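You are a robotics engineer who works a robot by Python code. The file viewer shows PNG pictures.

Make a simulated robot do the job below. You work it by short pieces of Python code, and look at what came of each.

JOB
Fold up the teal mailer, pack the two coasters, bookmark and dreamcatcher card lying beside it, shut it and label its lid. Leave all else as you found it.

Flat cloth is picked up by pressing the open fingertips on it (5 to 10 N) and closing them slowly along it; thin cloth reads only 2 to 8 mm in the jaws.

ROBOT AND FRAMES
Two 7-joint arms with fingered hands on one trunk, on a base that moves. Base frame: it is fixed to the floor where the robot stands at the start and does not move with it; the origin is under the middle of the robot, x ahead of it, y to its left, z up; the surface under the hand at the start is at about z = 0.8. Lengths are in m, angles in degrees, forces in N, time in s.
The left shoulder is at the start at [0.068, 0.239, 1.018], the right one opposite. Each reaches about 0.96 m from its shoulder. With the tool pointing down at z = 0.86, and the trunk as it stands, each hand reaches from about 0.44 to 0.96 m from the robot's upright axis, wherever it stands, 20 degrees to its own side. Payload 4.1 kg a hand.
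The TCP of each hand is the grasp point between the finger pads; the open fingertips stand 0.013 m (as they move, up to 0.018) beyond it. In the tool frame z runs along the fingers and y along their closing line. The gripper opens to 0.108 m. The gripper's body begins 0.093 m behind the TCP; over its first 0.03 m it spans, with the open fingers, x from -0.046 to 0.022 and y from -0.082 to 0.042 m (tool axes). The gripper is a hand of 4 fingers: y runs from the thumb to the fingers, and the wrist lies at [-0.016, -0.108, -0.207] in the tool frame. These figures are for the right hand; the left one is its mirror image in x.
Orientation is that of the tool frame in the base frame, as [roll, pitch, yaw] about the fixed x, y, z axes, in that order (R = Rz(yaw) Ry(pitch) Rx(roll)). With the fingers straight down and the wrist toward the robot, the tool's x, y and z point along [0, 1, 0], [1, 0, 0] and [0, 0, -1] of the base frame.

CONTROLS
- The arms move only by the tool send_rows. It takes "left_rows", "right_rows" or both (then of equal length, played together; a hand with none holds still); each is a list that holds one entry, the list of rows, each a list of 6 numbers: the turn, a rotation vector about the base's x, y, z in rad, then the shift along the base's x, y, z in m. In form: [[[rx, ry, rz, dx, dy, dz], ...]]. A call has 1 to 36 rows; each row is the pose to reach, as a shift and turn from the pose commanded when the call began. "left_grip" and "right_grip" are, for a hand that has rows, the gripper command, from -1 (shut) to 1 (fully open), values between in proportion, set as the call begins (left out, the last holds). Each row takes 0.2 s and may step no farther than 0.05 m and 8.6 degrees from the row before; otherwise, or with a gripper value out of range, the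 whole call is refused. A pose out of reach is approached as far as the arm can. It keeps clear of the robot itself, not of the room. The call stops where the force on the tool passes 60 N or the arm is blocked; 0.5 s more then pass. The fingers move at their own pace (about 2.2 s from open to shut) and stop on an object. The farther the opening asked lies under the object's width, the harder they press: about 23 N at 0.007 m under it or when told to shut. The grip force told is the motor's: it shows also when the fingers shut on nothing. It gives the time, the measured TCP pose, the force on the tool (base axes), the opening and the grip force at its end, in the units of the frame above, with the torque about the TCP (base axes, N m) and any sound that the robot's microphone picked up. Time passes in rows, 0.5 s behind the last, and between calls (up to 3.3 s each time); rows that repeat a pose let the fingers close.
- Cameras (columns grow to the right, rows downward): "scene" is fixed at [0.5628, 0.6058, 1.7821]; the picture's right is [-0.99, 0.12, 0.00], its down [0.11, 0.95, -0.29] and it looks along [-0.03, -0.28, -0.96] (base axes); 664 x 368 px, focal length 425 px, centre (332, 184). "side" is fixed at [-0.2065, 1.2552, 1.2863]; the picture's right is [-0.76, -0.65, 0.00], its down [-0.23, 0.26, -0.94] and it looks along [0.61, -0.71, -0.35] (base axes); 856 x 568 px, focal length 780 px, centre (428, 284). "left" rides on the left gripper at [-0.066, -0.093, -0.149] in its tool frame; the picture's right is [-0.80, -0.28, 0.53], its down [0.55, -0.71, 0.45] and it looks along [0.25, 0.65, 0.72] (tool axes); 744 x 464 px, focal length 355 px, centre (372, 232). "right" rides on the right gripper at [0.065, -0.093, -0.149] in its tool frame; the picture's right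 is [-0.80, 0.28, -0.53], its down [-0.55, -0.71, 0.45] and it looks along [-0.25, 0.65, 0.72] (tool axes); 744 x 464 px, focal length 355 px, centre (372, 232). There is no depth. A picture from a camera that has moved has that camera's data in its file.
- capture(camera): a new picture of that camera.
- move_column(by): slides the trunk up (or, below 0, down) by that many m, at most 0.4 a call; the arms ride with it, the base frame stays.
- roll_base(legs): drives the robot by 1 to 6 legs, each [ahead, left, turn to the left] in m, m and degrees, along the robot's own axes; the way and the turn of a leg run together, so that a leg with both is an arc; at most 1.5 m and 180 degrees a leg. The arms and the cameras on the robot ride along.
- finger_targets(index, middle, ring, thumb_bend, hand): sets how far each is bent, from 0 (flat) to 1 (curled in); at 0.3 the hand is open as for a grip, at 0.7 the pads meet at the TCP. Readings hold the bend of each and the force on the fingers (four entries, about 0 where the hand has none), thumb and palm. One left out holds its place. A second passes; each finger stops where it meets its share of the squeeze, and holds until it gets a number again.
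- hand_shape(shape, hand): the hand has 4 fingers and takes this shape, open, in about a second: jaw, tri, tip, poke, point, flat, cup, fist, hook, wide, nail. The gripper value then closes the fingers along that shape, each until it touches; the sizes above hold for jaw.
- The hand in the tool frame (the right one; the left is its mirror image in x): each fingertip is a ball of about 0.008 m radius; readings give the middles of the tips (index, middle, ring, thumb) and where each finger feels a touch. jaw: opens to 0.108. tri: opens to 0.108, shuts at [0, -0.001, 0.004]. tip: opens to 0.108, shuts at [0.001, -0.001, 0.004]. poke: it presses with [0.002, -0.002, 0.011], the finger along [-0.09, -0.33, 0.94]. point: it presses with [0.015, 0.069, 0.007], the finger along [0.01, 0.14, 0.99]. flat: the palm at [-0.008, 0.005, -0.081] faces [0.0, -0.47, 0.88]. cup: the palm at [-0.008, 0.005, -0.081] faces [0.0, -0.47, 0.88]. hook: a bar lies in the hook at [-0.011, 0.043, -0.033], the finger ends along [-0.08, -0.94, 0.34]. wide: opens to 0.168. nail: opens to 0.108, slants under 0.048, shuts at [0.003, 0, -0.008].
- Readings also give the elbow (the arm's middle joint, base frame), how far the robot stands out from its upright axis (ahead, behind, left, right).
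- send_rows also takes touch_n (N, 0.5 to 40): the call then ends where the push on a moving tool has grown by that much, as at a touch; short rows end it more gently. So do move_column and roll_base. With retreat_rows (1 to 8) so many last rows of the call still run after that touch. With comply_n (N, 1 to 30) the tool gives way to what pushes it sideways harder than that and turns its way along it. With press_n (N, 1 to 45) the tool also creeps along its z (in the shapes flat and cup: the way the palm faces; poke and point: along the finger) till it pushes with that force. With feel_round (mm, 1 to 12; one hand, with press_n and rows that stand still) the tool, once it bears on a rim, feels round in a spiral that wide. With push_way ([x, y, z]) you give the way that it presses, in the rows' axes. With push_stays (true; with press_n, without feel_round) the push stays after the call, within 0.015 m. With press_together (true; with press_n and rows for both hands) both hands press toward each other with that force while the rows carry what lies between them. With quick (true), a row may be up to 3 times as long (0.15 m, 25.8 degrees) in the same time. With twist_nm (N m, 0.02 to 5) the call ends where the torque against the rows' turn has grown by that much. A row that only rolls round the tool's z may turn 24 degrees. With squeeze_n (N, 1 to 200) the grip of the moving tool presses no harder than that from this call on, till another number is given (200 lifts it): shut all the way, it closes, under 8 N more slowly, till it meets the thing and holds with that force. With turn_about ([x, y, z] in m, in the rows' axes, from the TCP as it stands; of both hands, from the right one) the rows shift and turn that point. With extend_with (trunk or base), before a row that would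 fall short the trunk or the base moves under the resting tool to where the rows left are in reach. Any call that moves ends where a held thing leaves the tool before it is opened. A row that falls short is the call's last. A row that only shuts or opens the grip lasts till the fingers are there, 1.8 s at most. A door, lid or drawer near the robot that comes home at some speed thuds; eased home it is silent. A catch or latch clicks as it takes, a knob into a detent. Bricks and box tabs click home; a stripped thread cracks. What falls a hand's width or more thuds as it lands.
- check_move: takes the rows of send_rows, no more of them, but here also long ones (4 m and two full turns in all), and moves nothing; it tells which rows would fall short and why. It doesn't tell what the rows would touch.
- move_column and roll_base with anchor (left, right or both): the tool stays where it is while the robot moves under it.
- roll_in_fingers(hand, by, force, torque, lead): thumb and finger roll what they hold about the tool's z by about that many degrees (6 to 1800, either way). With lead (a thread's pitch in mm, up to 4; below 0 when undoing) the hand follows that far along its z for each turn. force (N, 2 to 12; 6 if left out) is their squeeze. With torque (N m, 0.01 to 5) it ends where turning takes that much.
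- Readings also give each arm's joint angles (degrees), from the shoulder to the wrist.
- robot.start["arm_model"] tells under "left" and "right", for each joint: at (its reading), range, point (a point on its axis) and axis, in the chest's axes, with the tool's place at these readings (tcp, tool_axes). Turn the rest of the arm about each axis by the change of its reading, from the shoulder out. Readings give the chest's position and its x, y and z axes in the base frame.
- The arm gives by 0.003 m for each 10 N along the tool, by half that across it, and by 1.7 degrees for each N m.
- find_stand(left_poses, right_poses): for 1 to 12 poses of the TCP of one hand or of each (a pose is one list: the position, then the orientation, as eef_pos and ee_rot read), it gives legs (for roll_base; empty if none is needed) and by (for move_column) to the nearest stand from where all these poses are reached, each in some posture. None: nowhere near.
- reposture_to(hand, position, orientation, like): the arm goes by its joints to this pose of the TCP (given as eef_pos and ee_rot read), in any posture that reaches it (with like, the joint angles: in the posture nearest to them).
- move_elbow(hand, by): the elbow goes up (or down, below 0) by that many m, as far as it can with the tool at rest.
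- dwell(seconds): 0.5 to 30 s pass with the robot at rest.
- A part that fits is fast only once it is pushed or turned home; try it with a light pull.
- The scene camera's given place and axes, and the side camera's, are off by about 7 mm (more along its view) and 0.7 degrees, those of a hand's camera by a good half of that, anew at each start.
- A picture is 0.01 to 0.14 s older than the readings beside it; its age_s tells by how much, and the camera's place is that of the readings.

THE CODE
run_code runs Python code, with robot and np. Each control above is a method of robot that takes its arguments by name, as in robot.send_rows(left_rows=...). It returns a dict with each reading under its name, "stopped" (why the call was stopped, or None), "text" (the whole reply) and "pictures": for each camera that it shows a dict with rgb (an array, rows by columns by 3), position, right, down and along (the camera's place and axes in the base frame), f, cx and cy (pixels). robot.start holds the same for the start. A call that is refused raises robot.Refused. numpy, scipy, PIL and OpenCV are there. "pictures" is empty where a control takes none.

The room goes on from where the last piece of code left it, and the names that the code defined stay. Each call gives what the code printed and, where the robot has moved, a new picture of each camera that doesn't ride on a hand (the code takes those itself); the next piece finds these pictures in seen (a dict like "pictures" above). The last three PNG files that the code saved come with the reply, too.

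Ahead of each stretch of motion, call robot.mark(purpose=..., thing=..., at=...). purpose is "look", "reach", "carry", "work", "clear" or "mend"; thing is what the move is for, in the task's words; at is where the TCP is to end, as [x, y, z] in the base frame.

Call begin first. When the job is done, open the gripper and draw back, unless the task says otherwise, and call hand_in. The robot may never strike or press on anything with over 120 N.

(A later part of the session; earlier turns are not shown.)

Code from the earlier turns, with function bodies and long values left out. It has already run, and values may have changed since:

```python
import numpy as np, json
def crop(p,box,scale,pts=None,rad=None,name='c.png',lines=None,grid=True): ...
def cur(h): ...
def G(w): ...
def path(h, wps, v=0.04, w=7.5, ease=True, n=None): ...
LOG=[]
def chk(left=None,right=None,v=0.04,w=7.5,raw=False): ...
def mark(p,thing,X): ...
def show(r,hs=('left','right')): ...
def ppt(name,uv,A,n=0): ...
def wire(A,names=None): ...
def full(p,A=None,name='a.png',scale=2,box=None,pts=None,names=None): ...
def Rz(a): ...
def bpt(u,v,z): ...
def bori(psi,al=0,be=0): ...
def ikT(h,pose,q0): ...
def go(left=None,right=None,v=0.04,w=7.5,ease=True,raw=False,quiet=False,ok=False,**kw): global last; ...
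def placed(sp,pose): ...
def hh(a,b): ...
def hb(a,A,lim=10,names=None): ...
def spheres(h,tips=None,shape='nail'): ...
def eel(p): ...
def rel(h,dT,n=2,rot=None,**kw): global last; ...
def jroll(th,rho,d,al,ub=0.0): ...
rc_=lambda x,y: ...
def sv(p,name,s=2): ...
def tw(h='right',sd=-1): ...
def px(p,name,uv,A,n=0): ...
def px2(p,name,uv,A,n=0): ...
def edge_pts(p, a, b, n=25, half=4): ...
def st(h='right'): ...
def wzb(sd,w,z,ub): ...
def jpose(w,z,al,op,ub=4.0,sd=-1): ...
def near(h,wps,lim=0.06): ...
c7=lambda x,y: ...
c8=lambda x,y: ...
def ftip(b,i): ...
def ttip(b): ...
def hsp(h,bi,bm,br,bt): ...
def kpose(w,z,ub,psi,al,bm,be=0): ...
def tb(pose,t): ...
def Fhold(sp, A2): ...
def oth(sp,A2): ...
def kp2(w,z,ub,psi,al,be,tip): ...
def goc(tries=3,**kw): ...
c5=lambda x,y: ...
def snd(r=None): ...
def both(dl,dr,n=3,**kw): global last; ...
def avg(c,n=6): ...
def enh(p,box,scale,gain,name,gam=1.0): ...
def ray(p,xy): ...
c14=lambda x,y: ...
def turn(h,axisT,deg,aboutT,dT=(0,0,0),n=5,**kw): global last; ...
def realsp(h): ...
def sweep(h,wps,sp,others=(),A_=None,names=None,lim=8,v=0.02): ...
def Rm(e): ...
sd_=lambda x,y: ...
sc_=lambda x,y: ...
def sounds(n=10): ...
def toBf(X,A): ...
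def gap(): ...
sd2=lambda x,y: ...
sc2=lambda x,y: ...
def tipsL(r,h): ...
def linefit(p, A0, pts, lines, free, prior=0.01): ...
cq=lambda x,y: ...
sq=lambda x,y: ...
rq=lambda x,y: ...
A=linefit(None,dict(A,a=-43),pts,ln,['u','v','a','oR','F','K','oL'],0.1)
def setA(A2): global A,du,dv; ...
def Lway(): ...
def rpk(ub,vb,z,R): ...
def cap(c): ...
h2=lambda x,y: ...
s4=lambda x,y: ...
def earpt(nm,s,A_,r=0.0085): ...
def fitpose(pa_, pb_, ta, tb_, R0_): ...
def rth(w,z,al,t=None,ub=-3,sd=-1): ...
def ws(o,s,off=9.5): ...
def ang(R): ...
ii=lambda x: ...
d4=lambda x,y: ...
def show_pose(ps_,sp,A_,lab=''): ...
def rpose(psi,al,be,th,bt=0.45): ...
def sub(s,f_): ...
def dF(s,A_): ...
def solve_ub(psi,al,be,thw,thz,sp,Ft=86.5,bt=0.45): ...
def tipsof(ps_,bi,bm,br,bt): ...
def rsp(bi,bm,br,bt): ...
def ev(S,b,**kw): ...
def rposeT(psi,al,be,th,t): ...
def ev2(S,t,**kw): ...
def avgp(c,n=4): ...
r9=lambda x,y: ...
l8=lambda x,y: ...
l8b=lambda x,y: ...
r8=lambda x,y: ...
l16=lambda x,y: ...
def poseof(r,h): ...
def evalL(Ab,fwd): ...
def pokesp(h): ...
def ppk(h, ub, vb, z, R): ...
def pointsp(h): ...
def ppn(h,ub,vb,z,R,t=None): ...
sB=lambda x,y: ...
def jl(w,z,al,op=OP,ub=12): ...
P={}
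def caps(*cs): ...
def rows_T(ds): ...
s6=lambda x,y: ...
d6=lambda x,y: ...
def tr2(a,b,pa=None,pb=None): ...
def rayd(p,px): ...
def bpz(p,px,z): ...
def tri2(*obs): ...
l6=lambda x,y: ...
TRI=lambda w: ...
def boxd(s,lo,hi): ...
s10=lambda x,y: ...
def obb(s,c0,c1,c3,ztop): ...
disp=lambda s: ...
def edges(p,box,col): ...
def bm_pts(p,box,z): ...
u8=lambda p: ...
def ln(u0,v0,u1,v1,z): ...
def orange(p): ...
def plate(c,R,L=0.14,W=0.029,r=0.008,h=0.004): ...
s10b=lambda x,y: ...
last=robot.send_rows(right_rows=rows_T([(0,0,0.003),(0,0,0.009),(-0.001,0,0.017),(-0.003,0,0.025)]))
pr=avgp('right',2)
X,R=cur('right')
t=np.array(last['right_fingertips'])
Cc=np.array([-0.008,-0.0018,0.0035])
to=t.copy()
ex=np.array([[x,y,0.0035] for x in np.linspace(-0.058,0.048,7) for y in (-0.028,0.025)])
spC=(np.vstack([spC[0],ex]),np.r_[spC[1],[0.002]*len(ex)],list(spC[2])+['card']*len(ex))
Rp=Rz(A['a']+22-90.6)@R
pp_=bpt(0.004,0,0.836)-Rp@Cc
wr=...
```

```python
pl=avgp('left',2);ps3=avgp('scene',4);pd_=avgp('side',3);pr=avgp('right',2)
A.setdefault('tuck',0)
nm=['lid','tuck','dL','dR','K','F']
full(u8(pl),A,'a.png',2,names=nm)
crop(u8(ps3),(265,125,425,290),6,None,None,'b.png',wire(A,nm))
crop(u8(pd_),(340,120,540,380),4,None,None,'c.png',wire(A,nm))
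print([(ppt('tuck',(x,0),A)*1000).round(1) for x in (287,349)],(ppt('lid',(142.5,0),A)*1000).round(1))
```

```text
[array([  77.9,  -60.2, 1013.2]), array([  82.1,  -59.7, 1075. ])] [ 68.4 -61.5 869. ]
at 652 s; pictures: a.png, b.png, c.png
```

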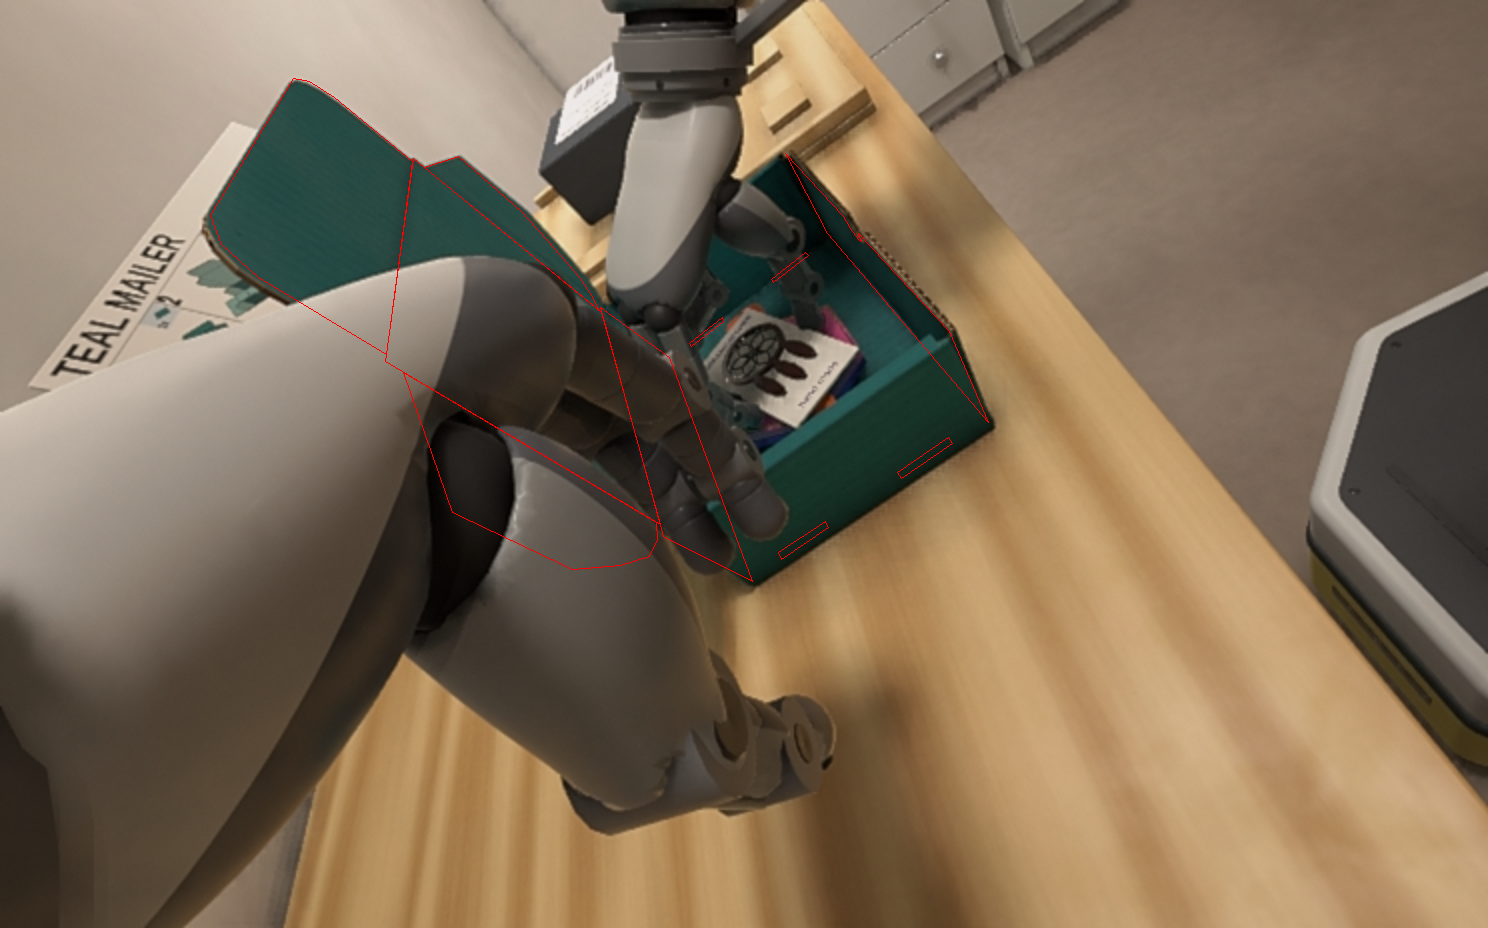

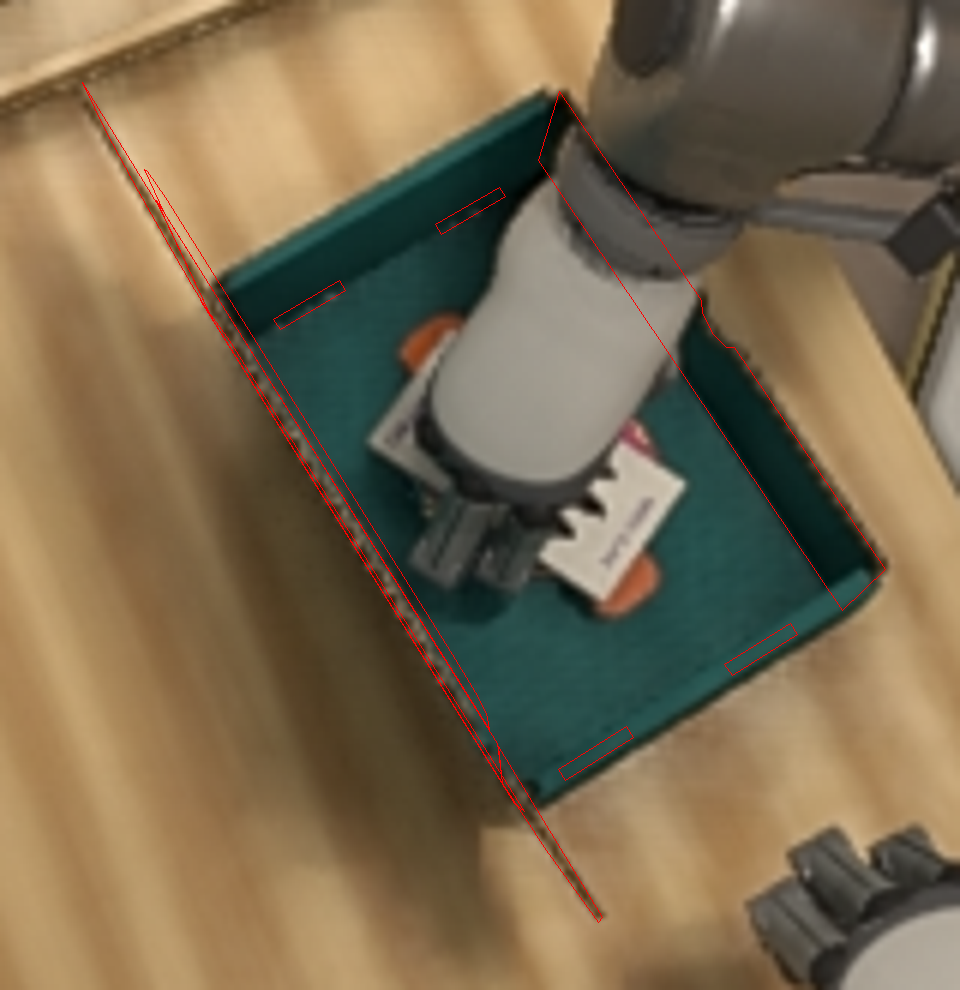

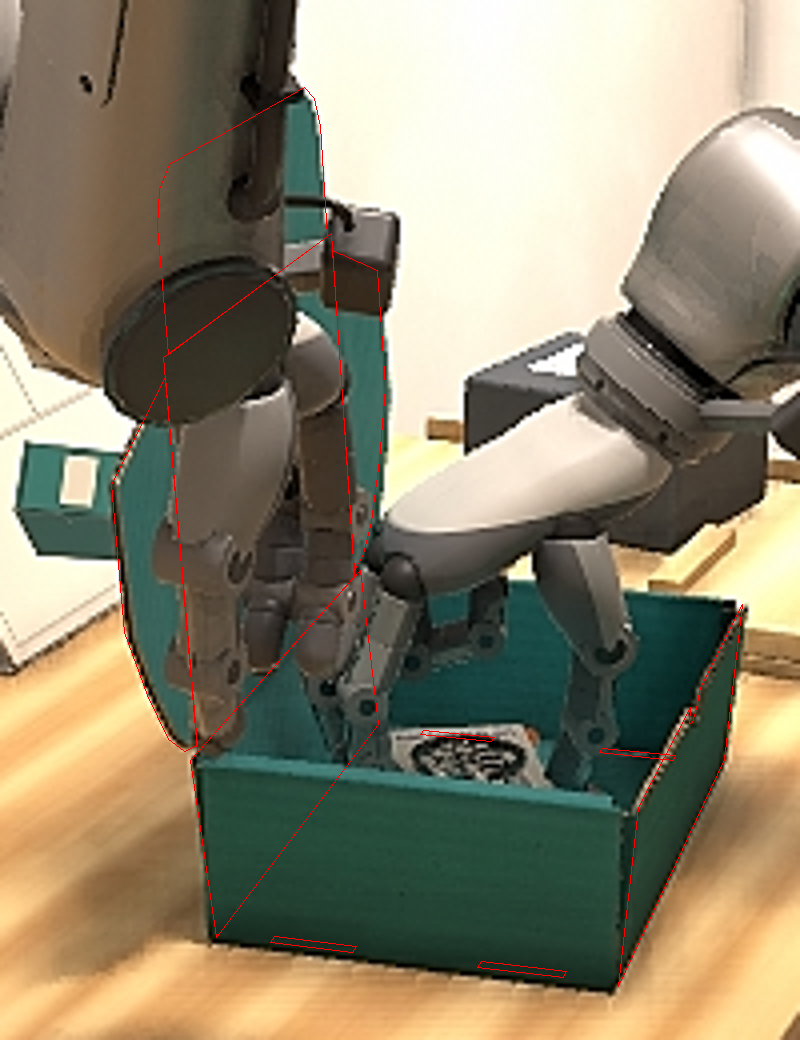

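```python
def tkp(tau,al,r=45,vb=0,A0=None):
    A_=dict(A0 or A,tuck=tau);R=bori(0,al)
    return ppt('tuck',(287+r,vb),A_)-R@np.array([0,0,0.0035]),R
X,R=cur('right')
sp40=spheres('right',TRI(0.04),'jaw');sp3=spheres('right',TRI(0.004),'jaw')
g0=tkp(4,24)
pre=(g0[0]-g0[1]@np.array([0,0,0.036]),g0[1])
wr=[(X+[0,0,0.03],R),(X+[-0.005,0,0.10],bori(17,5)),(np.array([-0.002,-0.062,1.04]),bori(6,17)),(np.array([0.03,-0.062,1.095]),bori(0,24)),pre,g0]
sweep('right',wr,sp40,[realsp('left')],lim=18,v=0.03)
W=[tkp(t,np.interp(t,[10,116],[26,92])) for t in (20,40,60,80,100,116)]
for t,w_ in zip((20,40,60,80,100,116),W): print(t,(w_[0]*1000).round(),hb(placed(sp3,w_),dict(A,tuck=t),15),hh(placed(sp3,w_),realsp('left')))
chk(right=wr+W,v=0.05,w=8.4)
q=last['right_joint angles']
for w_ in [pre,g0]+W:
    r_=ikT('right',w_,q);q=r_[0];print(q.round(),round(float(r_[1]),4),round(r_[2]))
```

```text
[-11, -64, 860] [149] {}
[-13, -64, 889] [146] {}
[-16, -64, 917] [147] {}
[-16, -64, 945] [148] {}
[-14, -63, 974] [150] {}
[-10, -62, 1003] [154] {}
[-4, -62, 1030] [160] {}
[4, -62, 1059] [171] {}
[19, -62, 1088] [184] {}
[41, -62, 1095] [193] {}
[66, -62, 1092] [194] {}
[76, -60, 1061] [171] {'tuck': (14, 'm3')}
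20 [  64.  -62. 1059.] {'tuck': (1, 'i3')} (169, 'cam', 'palm')
40 [  49.  -64. 1052.] {'tuck': (2, 'i3')} (168, 'cam', 'palm')
60 [  38.  -66. 1040.] {'tuck': (2, 'i3')} (169, 'cam', 'i1')
80 [  31.  -66. 1025.] {'tuck': (1, 't3')} (166, 'cam', 'i1')
100 [  30.  -67. 1009.] {'tuck': (1, 't3')} (164, 'cam', 'i2')
116 [ 33. -66. 996.] {'F': (10, 'wrist'), 'tuck': (1, 't3')} (164, 'cam', 'i2')
rows [19]
every row is in reach
right fingertips at the last pose, as now bent (base frame): [[0.514, 0.408, 1.029], [0.522, 0.391, 1.029], [0.466, 0.346, 0.986], [0.521, 0.397, 0.961]]
[ 53.  37. -54. 123.  11. -89.  69.] 0.0 21
[ 55.  39. -61. 119.   9. -82.  75.] 0.0 25
[ 45.  35. -56. 121.  -6. -81.  70.] 0.0 23
[ 29.  25. -48. 119. -28. -68.  61.] 0.0 25
[ 19.  22. -45. 114. -50. -52.  69.] 0.0 30
[ 14.  22. -42. 105. -79. -41.  95.] 0.0 39
[ 24.  31. -58.  94. -93. -60. 120.] 0.0 50
[  30.   31.  -66.   84. -100.  -74.  131.] 0.0 41
at 652 s; pictures: scene, side
```

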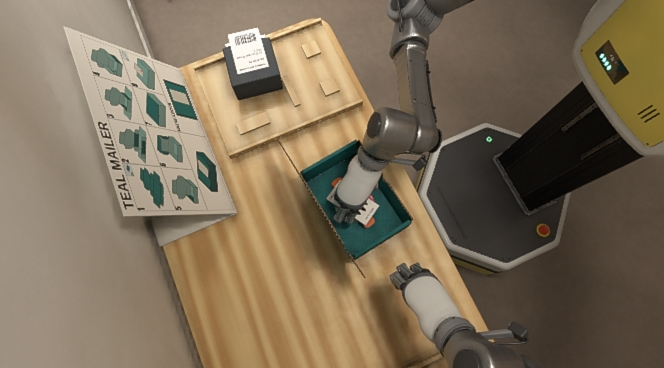

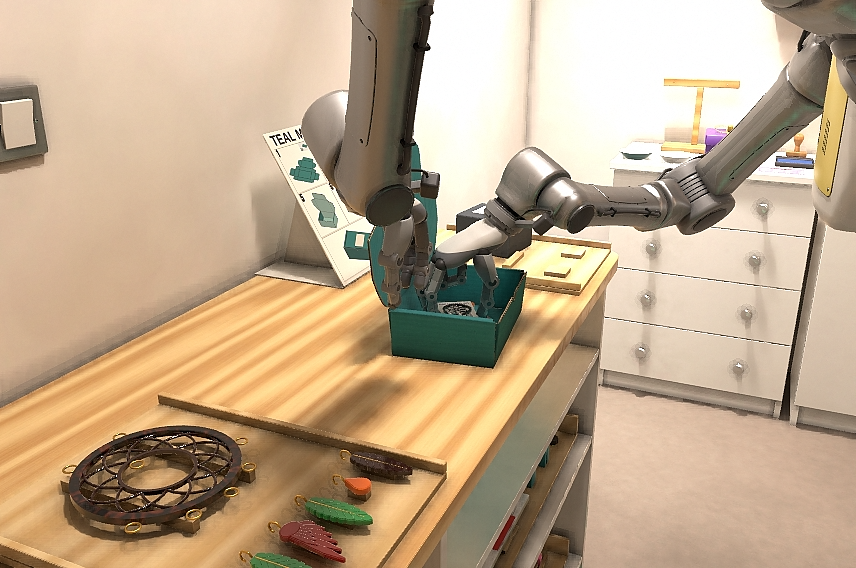

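```python
mark('clear','dreamcatcher card',X+[0,0,0.06])
last=robot.send_rows(right_rows=rows_T([(0,0,0.0003),(0,0,0.001),(0,0,0.002)]),right_grip=G(0.066));LOG.append(last);show(last,('right',))
X,R=cur('right')
go(right=[(X+[0,0,0.035],R)],v=0.02)
X,R=cur('right')
wr=[(X+[-0.005,0,0.065],bori(17,5)),(np.array([-0.002,-0.062,1.04]),bori(6,17)),(np.array([0.03,-0.062,1.097]),bori(0,24)),pre,g0]
mark('reach','teal mailer: tuck flap of the lid',g0[0])
goc(right=wr,v=0.035,right_grip=G(0.04))
caps();full(P['left'],A,'a.png',2,names=nm);full(P['right'],A,'b.png',2,names=nm)
```

```text
t 653.4 stopped: None
  right T [-10.4 -63.3 834.7] rot [178.9, 1.4, 136.7] F [ 0.6 -0.2 -0.2] w 0.0655 ff [0.0, 0.0, 0.0, 0.1, 0.0, 0.0] q [30.1, 30.2, -52.3, 111.6, 19.0, -71.2, 37.5]
t 654.4 stopped: None
  left T [-29.5 167.7 956.1] rot [176.8, 0.1, 22.7] F [-0.6 -0.6  0.5] w 0.0443 ff [0.1, 0.0, 0.0, 0.0, 0.0, 0.1] q [106.1, 57.2, -144.4, 108.9, 27.3, 21.1, 49.1]
  right T [-12.1 -64.1 869.5] rot [179.0, 1.5, 136.7] F [ 0.2  0.  -0.2] w 0.0655 ff [0.0, 0.1, 0.1, 0.0, 0.1, 0.0] q [32.1, 31.1, -50.6, 115.6, 21.6, -75.8, 38.1]
t 657.0 stopped: None
  left T [-29.6 167.8 956.3] rot [176.8, 0.1, 22.7] F [-0.  -0.8  0. ] w 0.0443 ff [0.1, 0.0, 0.0, 0.0, 0.1, 0.0] q [106.1, 57.3, -144.4, 108.9, 27.3, 21.1, 49.0]
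  right T [  77.5  -58.5 1061.8] rot [155.9, 0.0, 114.4] F [ 0.8 -0.4 -0.7] w 0.0412 ff [0.1, 0.1, 0.0, 0.1, 0.0, 0.0] q [42.8, 25.5, -43.8, 117.5, 1.8, -86.5, 54.9]
at 657 s; pictures: scene, side, a.png, b.png
```

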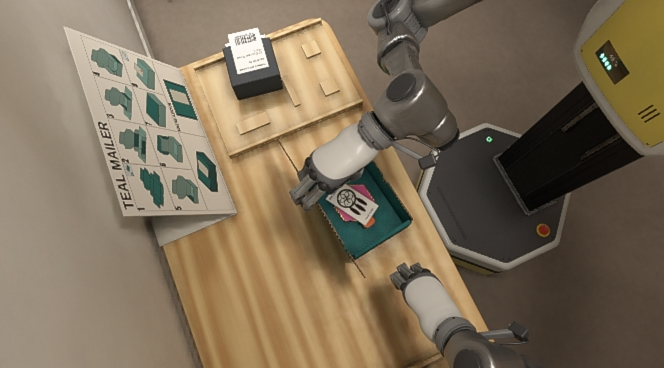

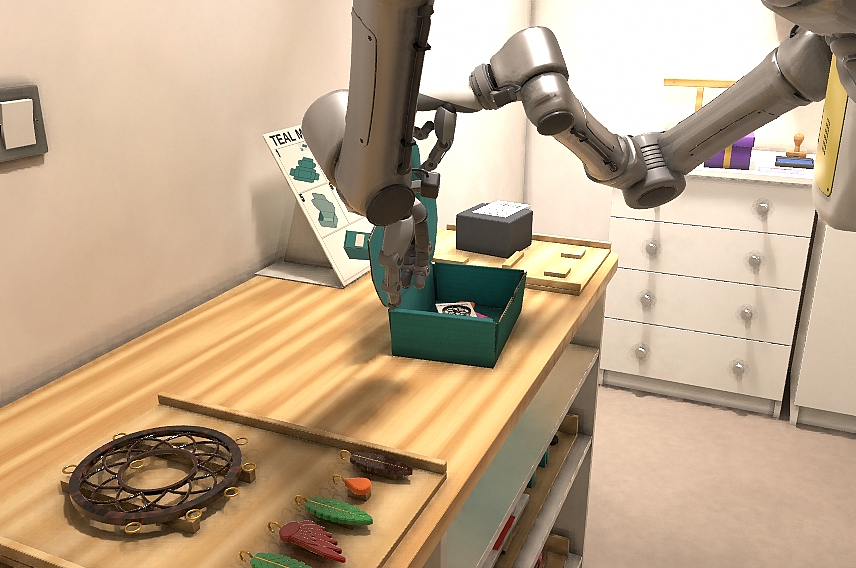

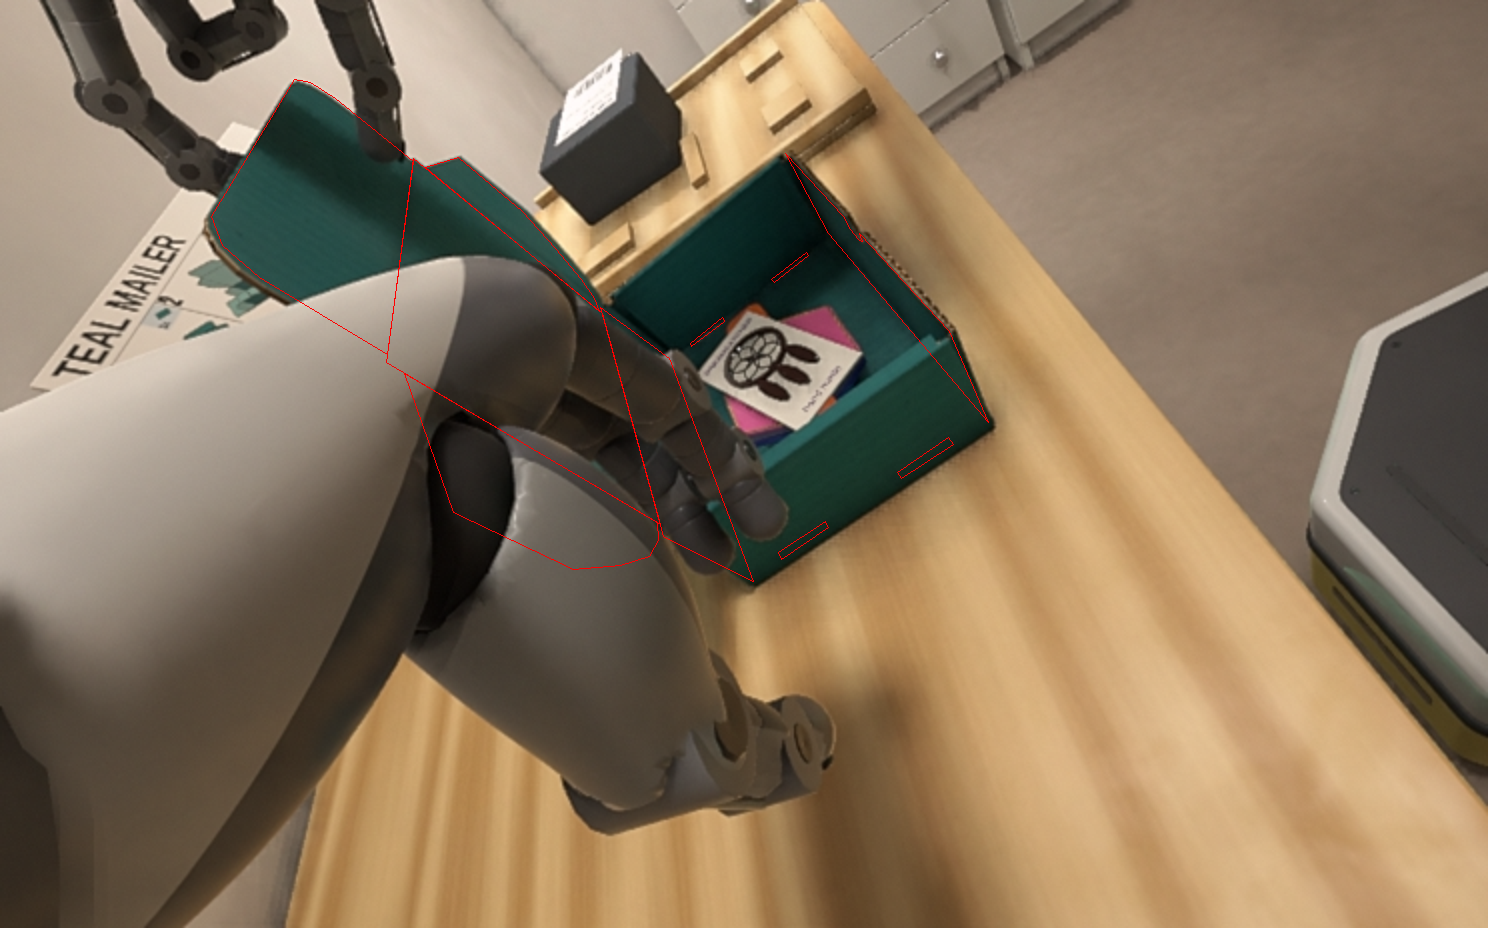

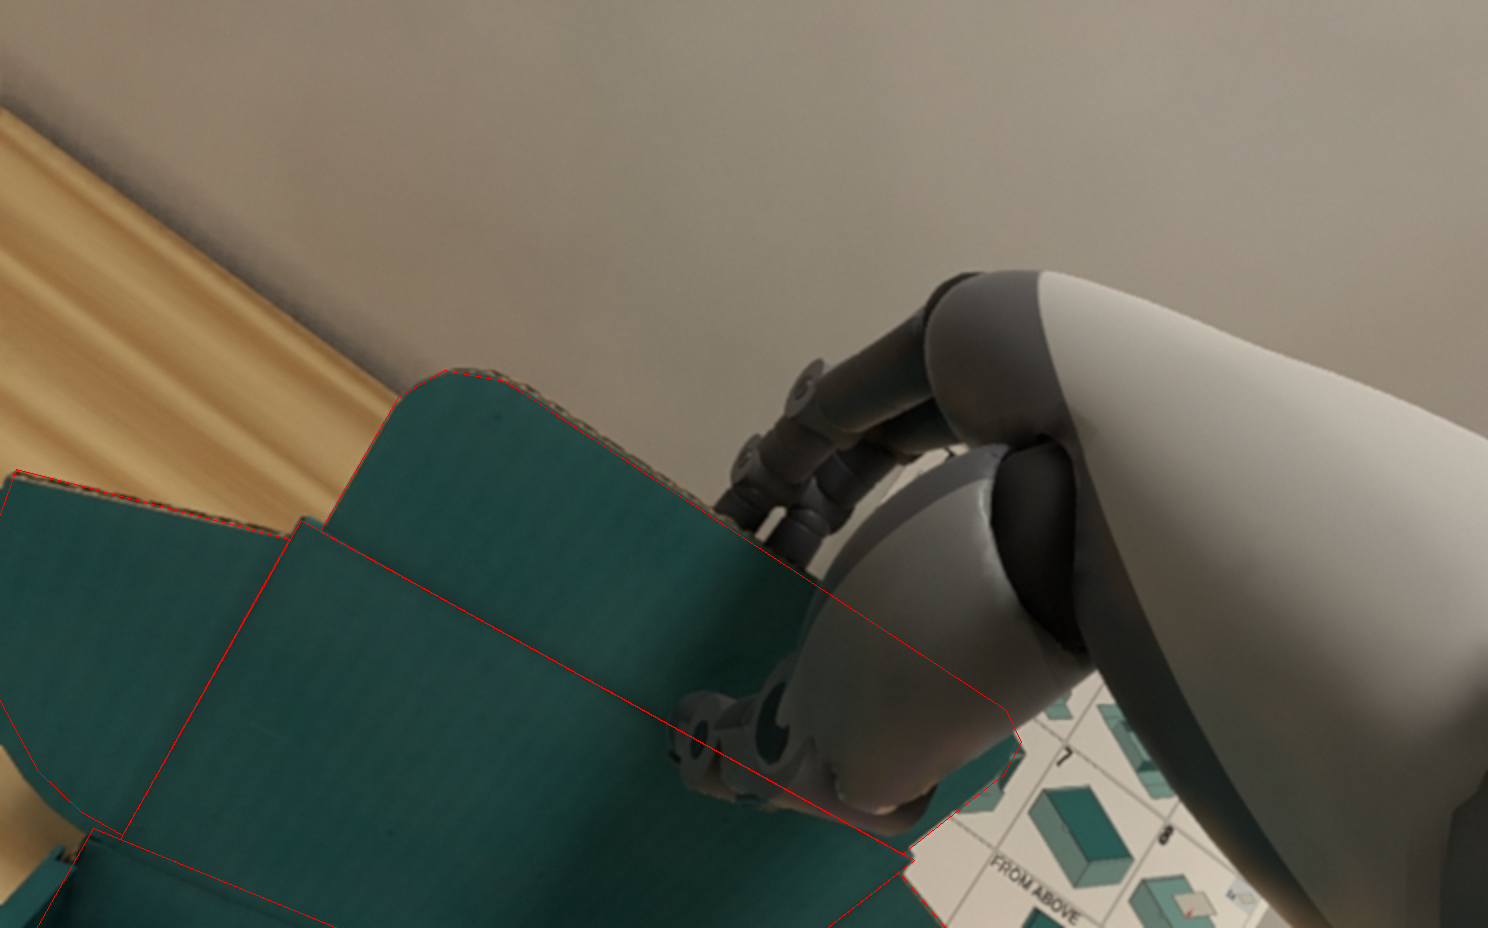

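```python
mark('work','teal mailer: tuck flap of the lid',tkp(107,78)[0])
X,R=cur('right');d=tkp(12,26)[0]-X
last=robot.send_rows(right_rows=rows_T([d*0,d*0.1,d*0.5,d,d]),right_grip=-1,squeeze_n=7);LOG.append(last);show(last,('right',))
alf=lambda t:np.interp(t,[12,60,107],[26,52,78])
goc(right=[tkp(t,alf(t)) for t in (24,38,55)],v=0.012,w=5)
caps();full(P['left'],dict(A,tuck=55),'a.png',2,names=nm);crop(P['side'],(340,60,600,380),3,None,None,'b.png',wire(dict(A,tuck=55),nm))
```

```text
t 660.3 stopped: None
  right T [  70.8  -62.2 1059.2] rot [155.8, -0.1, 114.5] F [0.2 0.7 1.7] w 0.0006 ff [2.2, 4.0, 0.1, 0.1, 5.9, 0.0] q [42.5, 26.5, -44.2, 119.1, 1.9, -87.1, 55.6]
     touch T [[71.8, -53.2, 1058.2], [72.7, -71.5, 1056.6], None, [69.3, -62.1, 1053.4]]
t 662.2 stopped: None
  left T [-28.9 165.3 956.7] rot [176.8, 0.1, 22.7] F [-0.8  0.  -0.3] w 0.0443 ff [0.0, 0.2, 0.0, 0.0, 0.0, 0.1] q [106.0, 57.0, -144.5, 108.6, 27.4, 21.4, 49.1]
  right T [  37.3  -67.1 1051.5] rot [130.7, 0.0, 114.2] F [-2. -1. 13.] w 0.0017 ff [6.3, 5.8, 0.0, 0.1, 8.5, 0.0] q [27.6, 27.8, -50.5, 119.5, -35.2, -65.4, 67.1]
     touch T [[30.6, -55.4, 1073.0], [42.1, -75.8, 1050.8], None, [39.3, -65.8, 1046.1]]
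at 662 s; pictures: scene, side, a.png, b.png
```

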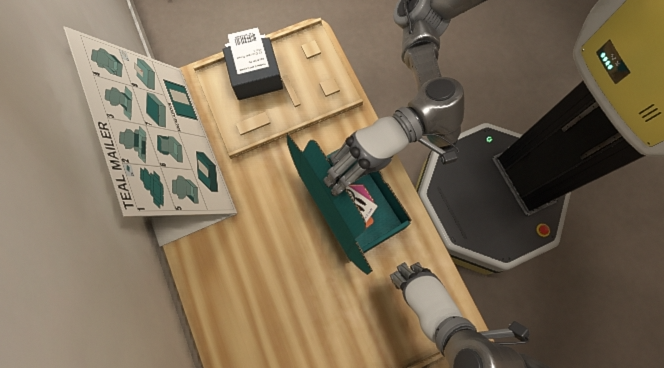

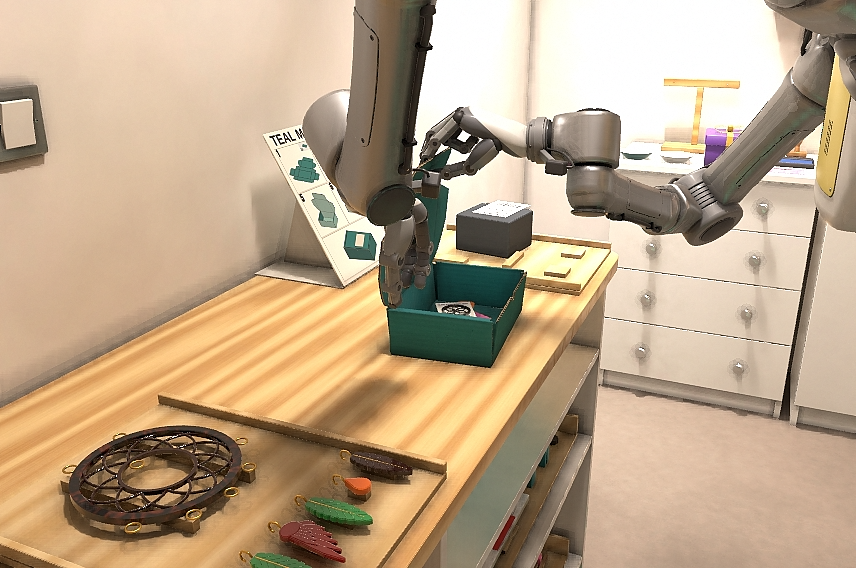

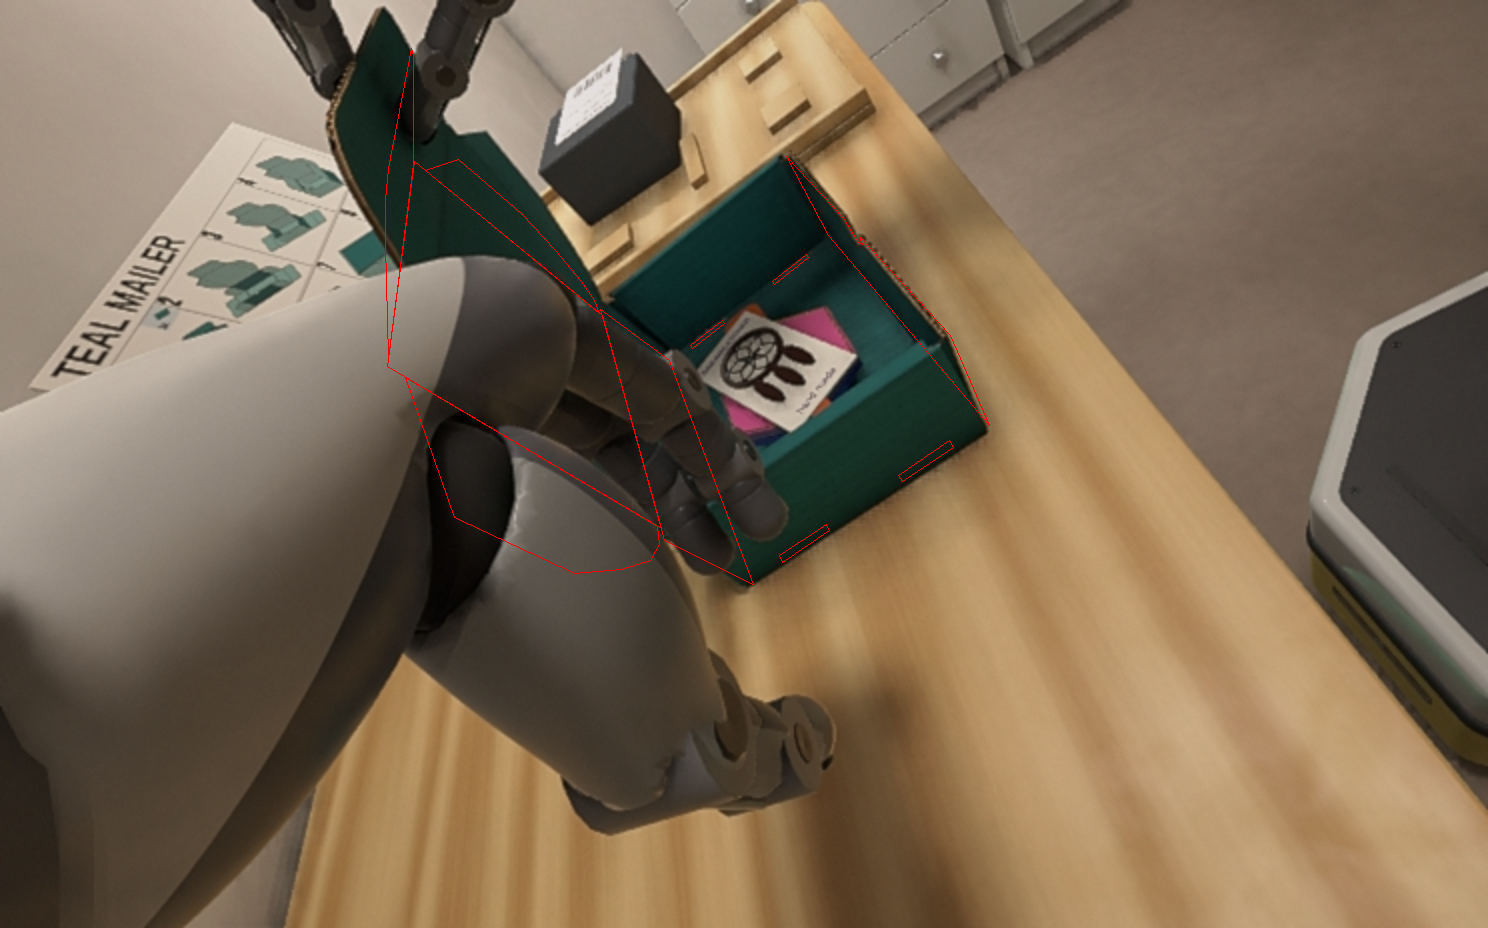

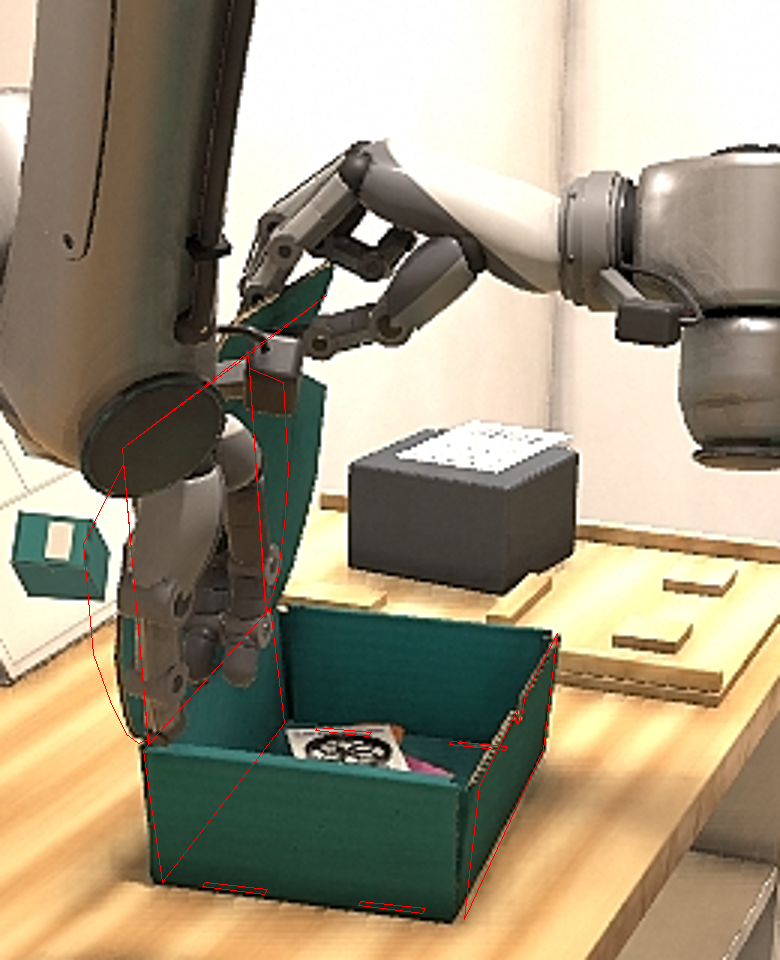

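```python
pl=avgp('left',2);ps3=avgp('scene',4);pd_=avgp('side',3);pr=avgp('right',2)
enh(pr,(0,0,744,464),2,1.2,'a.png');enh(ps3,(265,120,425,290),6,1.1,'b.png');enh(pl,(100,0,340,170),5,1.3,'c.png')
print(last['right_fingertips'],last['right_wrist_torque'])
```

```text
[[0.01, 0.0079, 0.0035], [-0.0088, 0.0065, 0.0046], [-0.0282, -0.0041, -0.071], [0.0013, -0.0068, 0.0033]] [-0.01, 0.06, -0.02]
at 662 s; pictures: a.png, b.png, c.png
```

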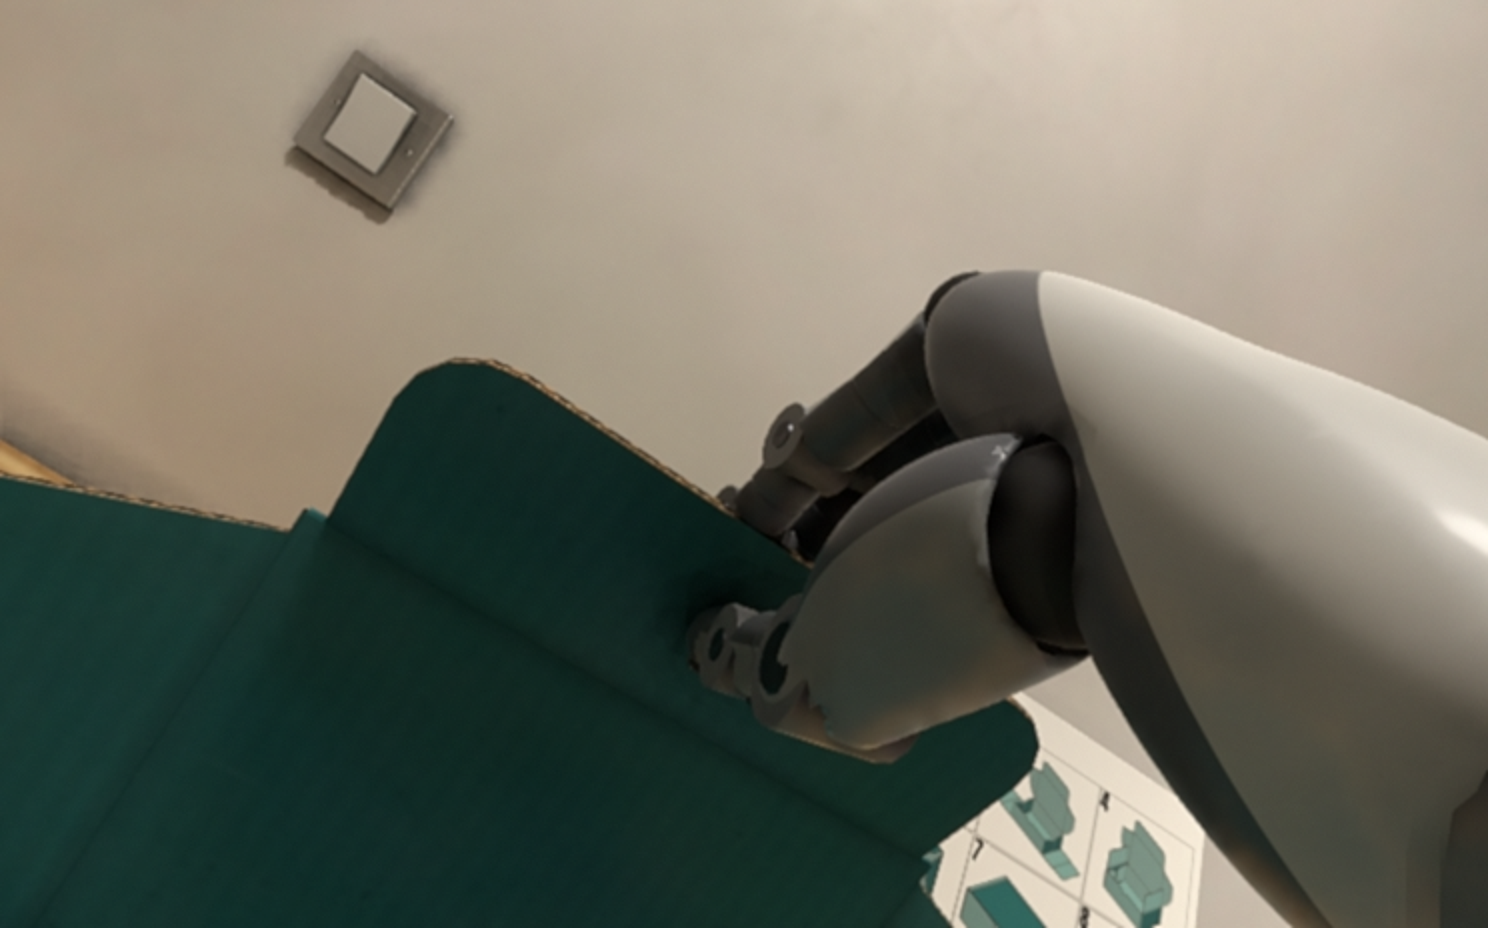

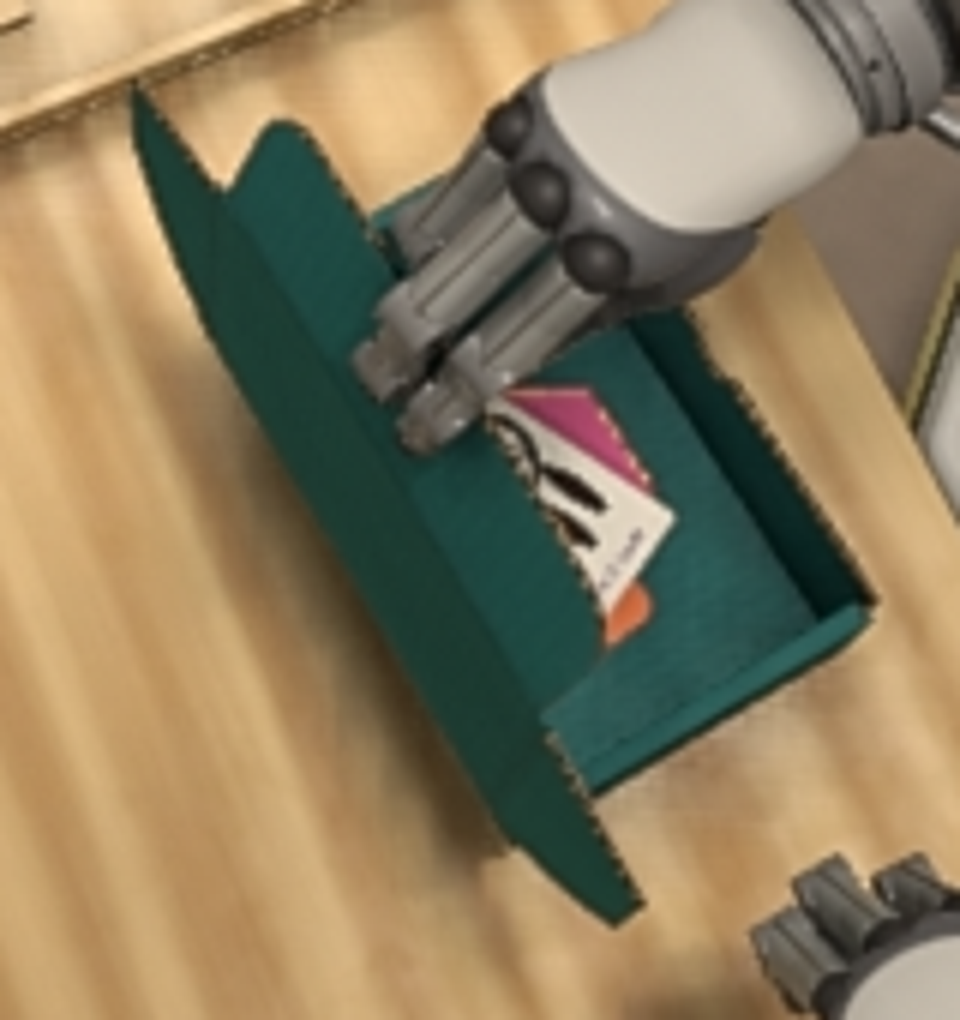

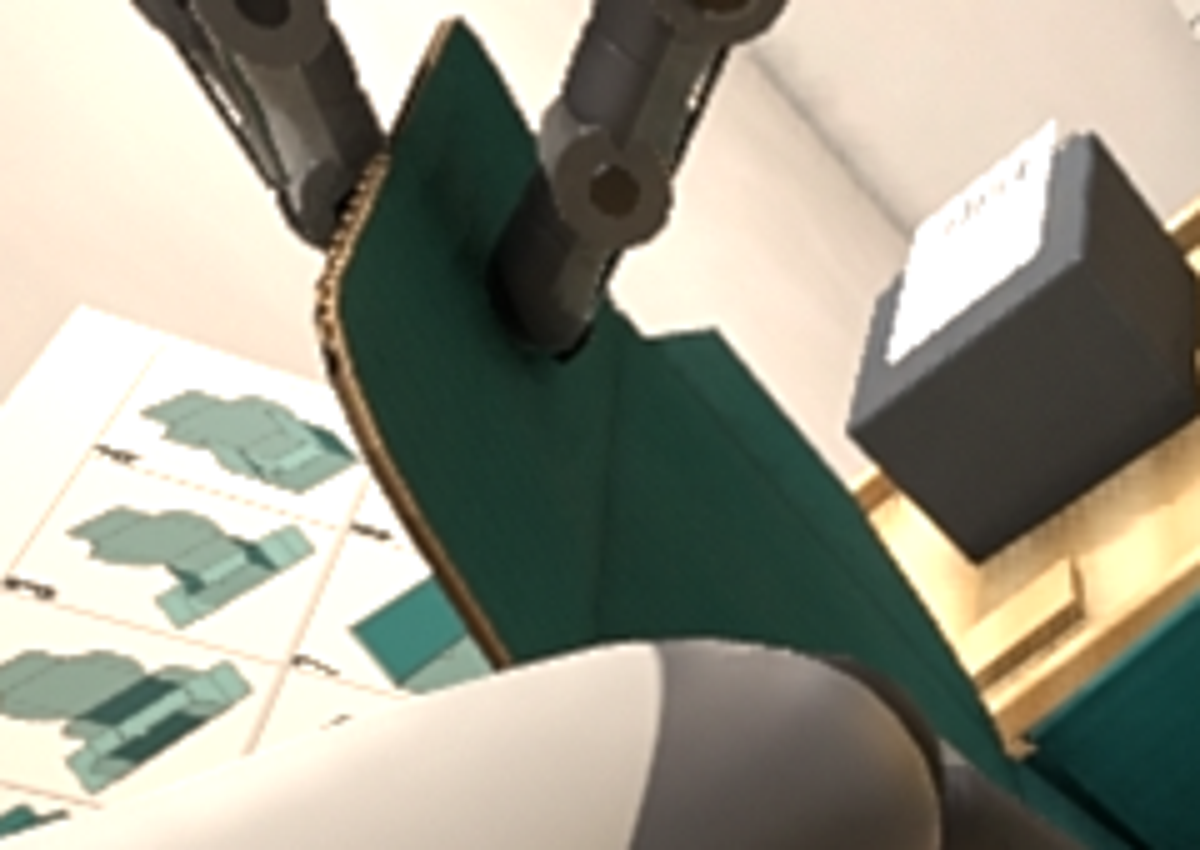

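```python
pd_=avgp('side',3)
sC=lambda x,y:np.array([265+x/6,120+y/6]);lC=lambda x,y:np.array([100+x/5,y/5]);dC=lambda x,y:np.array([340+x/3,60+y/3])
pts=[('lid',(287,102.5),0,h2(305,510),pr),('tuck',(287,97.5),0,h2(327,520),pr),('tuck',(349,80),0,h2(500,365),pr),('lid',(287,-102.5),0,h2(942,851),pr),
('dR',(259,-162),0,sC(137,86),ps3),('dL',(259,162),0,sC(642,906),ps3),('dL',(208,162),0,sC(617,926),ps3),('tuck',(287,97.5),0,sC(543,717),ps3),('tuck',(287,-97.5),0,sC(230,190),ps3),
('F',(-142.5,110.5),0,sC(876,600),ps3),('dR',(259,-162),0,lC(717,328),pl),('tuck',(343,-92),0,lC(455,16),pl),
('base',(-75.5,114.5),-1,h2(989,431),pl),('base',(75.5,114.5),-1,h2(748,587),pl),('F',(-142.5,-110.5),0,h2(790,157),pl),('F',(-142.5,110.5),0,h2(945,337),pl),
('base',(-75.5,114.5),-1,dC(456,921),pd_),('base',(75.5,114.5),-1,dC(151,882),pd_),('F',(-142.5,-110.5),0,dC(556,633),pd_)]
A2=linefit(None,dict(A,lid=15,tuck=15),pts,[],['u','v','a','F','K','lid','tuck'])
print([(ppt('tuck',(x,0),A2)*1000).round(1) for x in (287,327,349)],(ppt('lid',(142.5,0),A2)*1000).round(1))
full(u8(pr),A2,'a.png',2,names=nm);crop(u8(pd_),(340,60,600,380),3,None,None,'b.png',wire(A2,nm))
```

```text
{'u': np.float64(-11.1), 'v': np.float64(-73.9), 'a': np.float64(6.7), 'F': np.float64(85.0), 'K': np.float64(89.8), 'lid': np.float64(3.7), 'tuck': np.float64(17.6)} res [ 1.  -0.3 -0.3  0.2  7.7  0.4 -5.6  6.1  0.2 -2.3  1.   0.3  1.2 -0.1
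  0.9 -0.8 -0.   1.   0.5  0.4 -1.3  0.8  1.7  6.   0.6  1.4 -0.1  2.5
 -1.5 -1.   0.1  0.7  0.7  1.1  0.   0.8  0.9  0. ]
[array([  54. ,  -66.2, 1013.7]), array([  39.7,  -67.9, 1051.1]), array([  31.9,  -68.8, 1071.6])] [ 62.6 -65.2 869.5]
at 662 s; pictures: a.png, b.png
```

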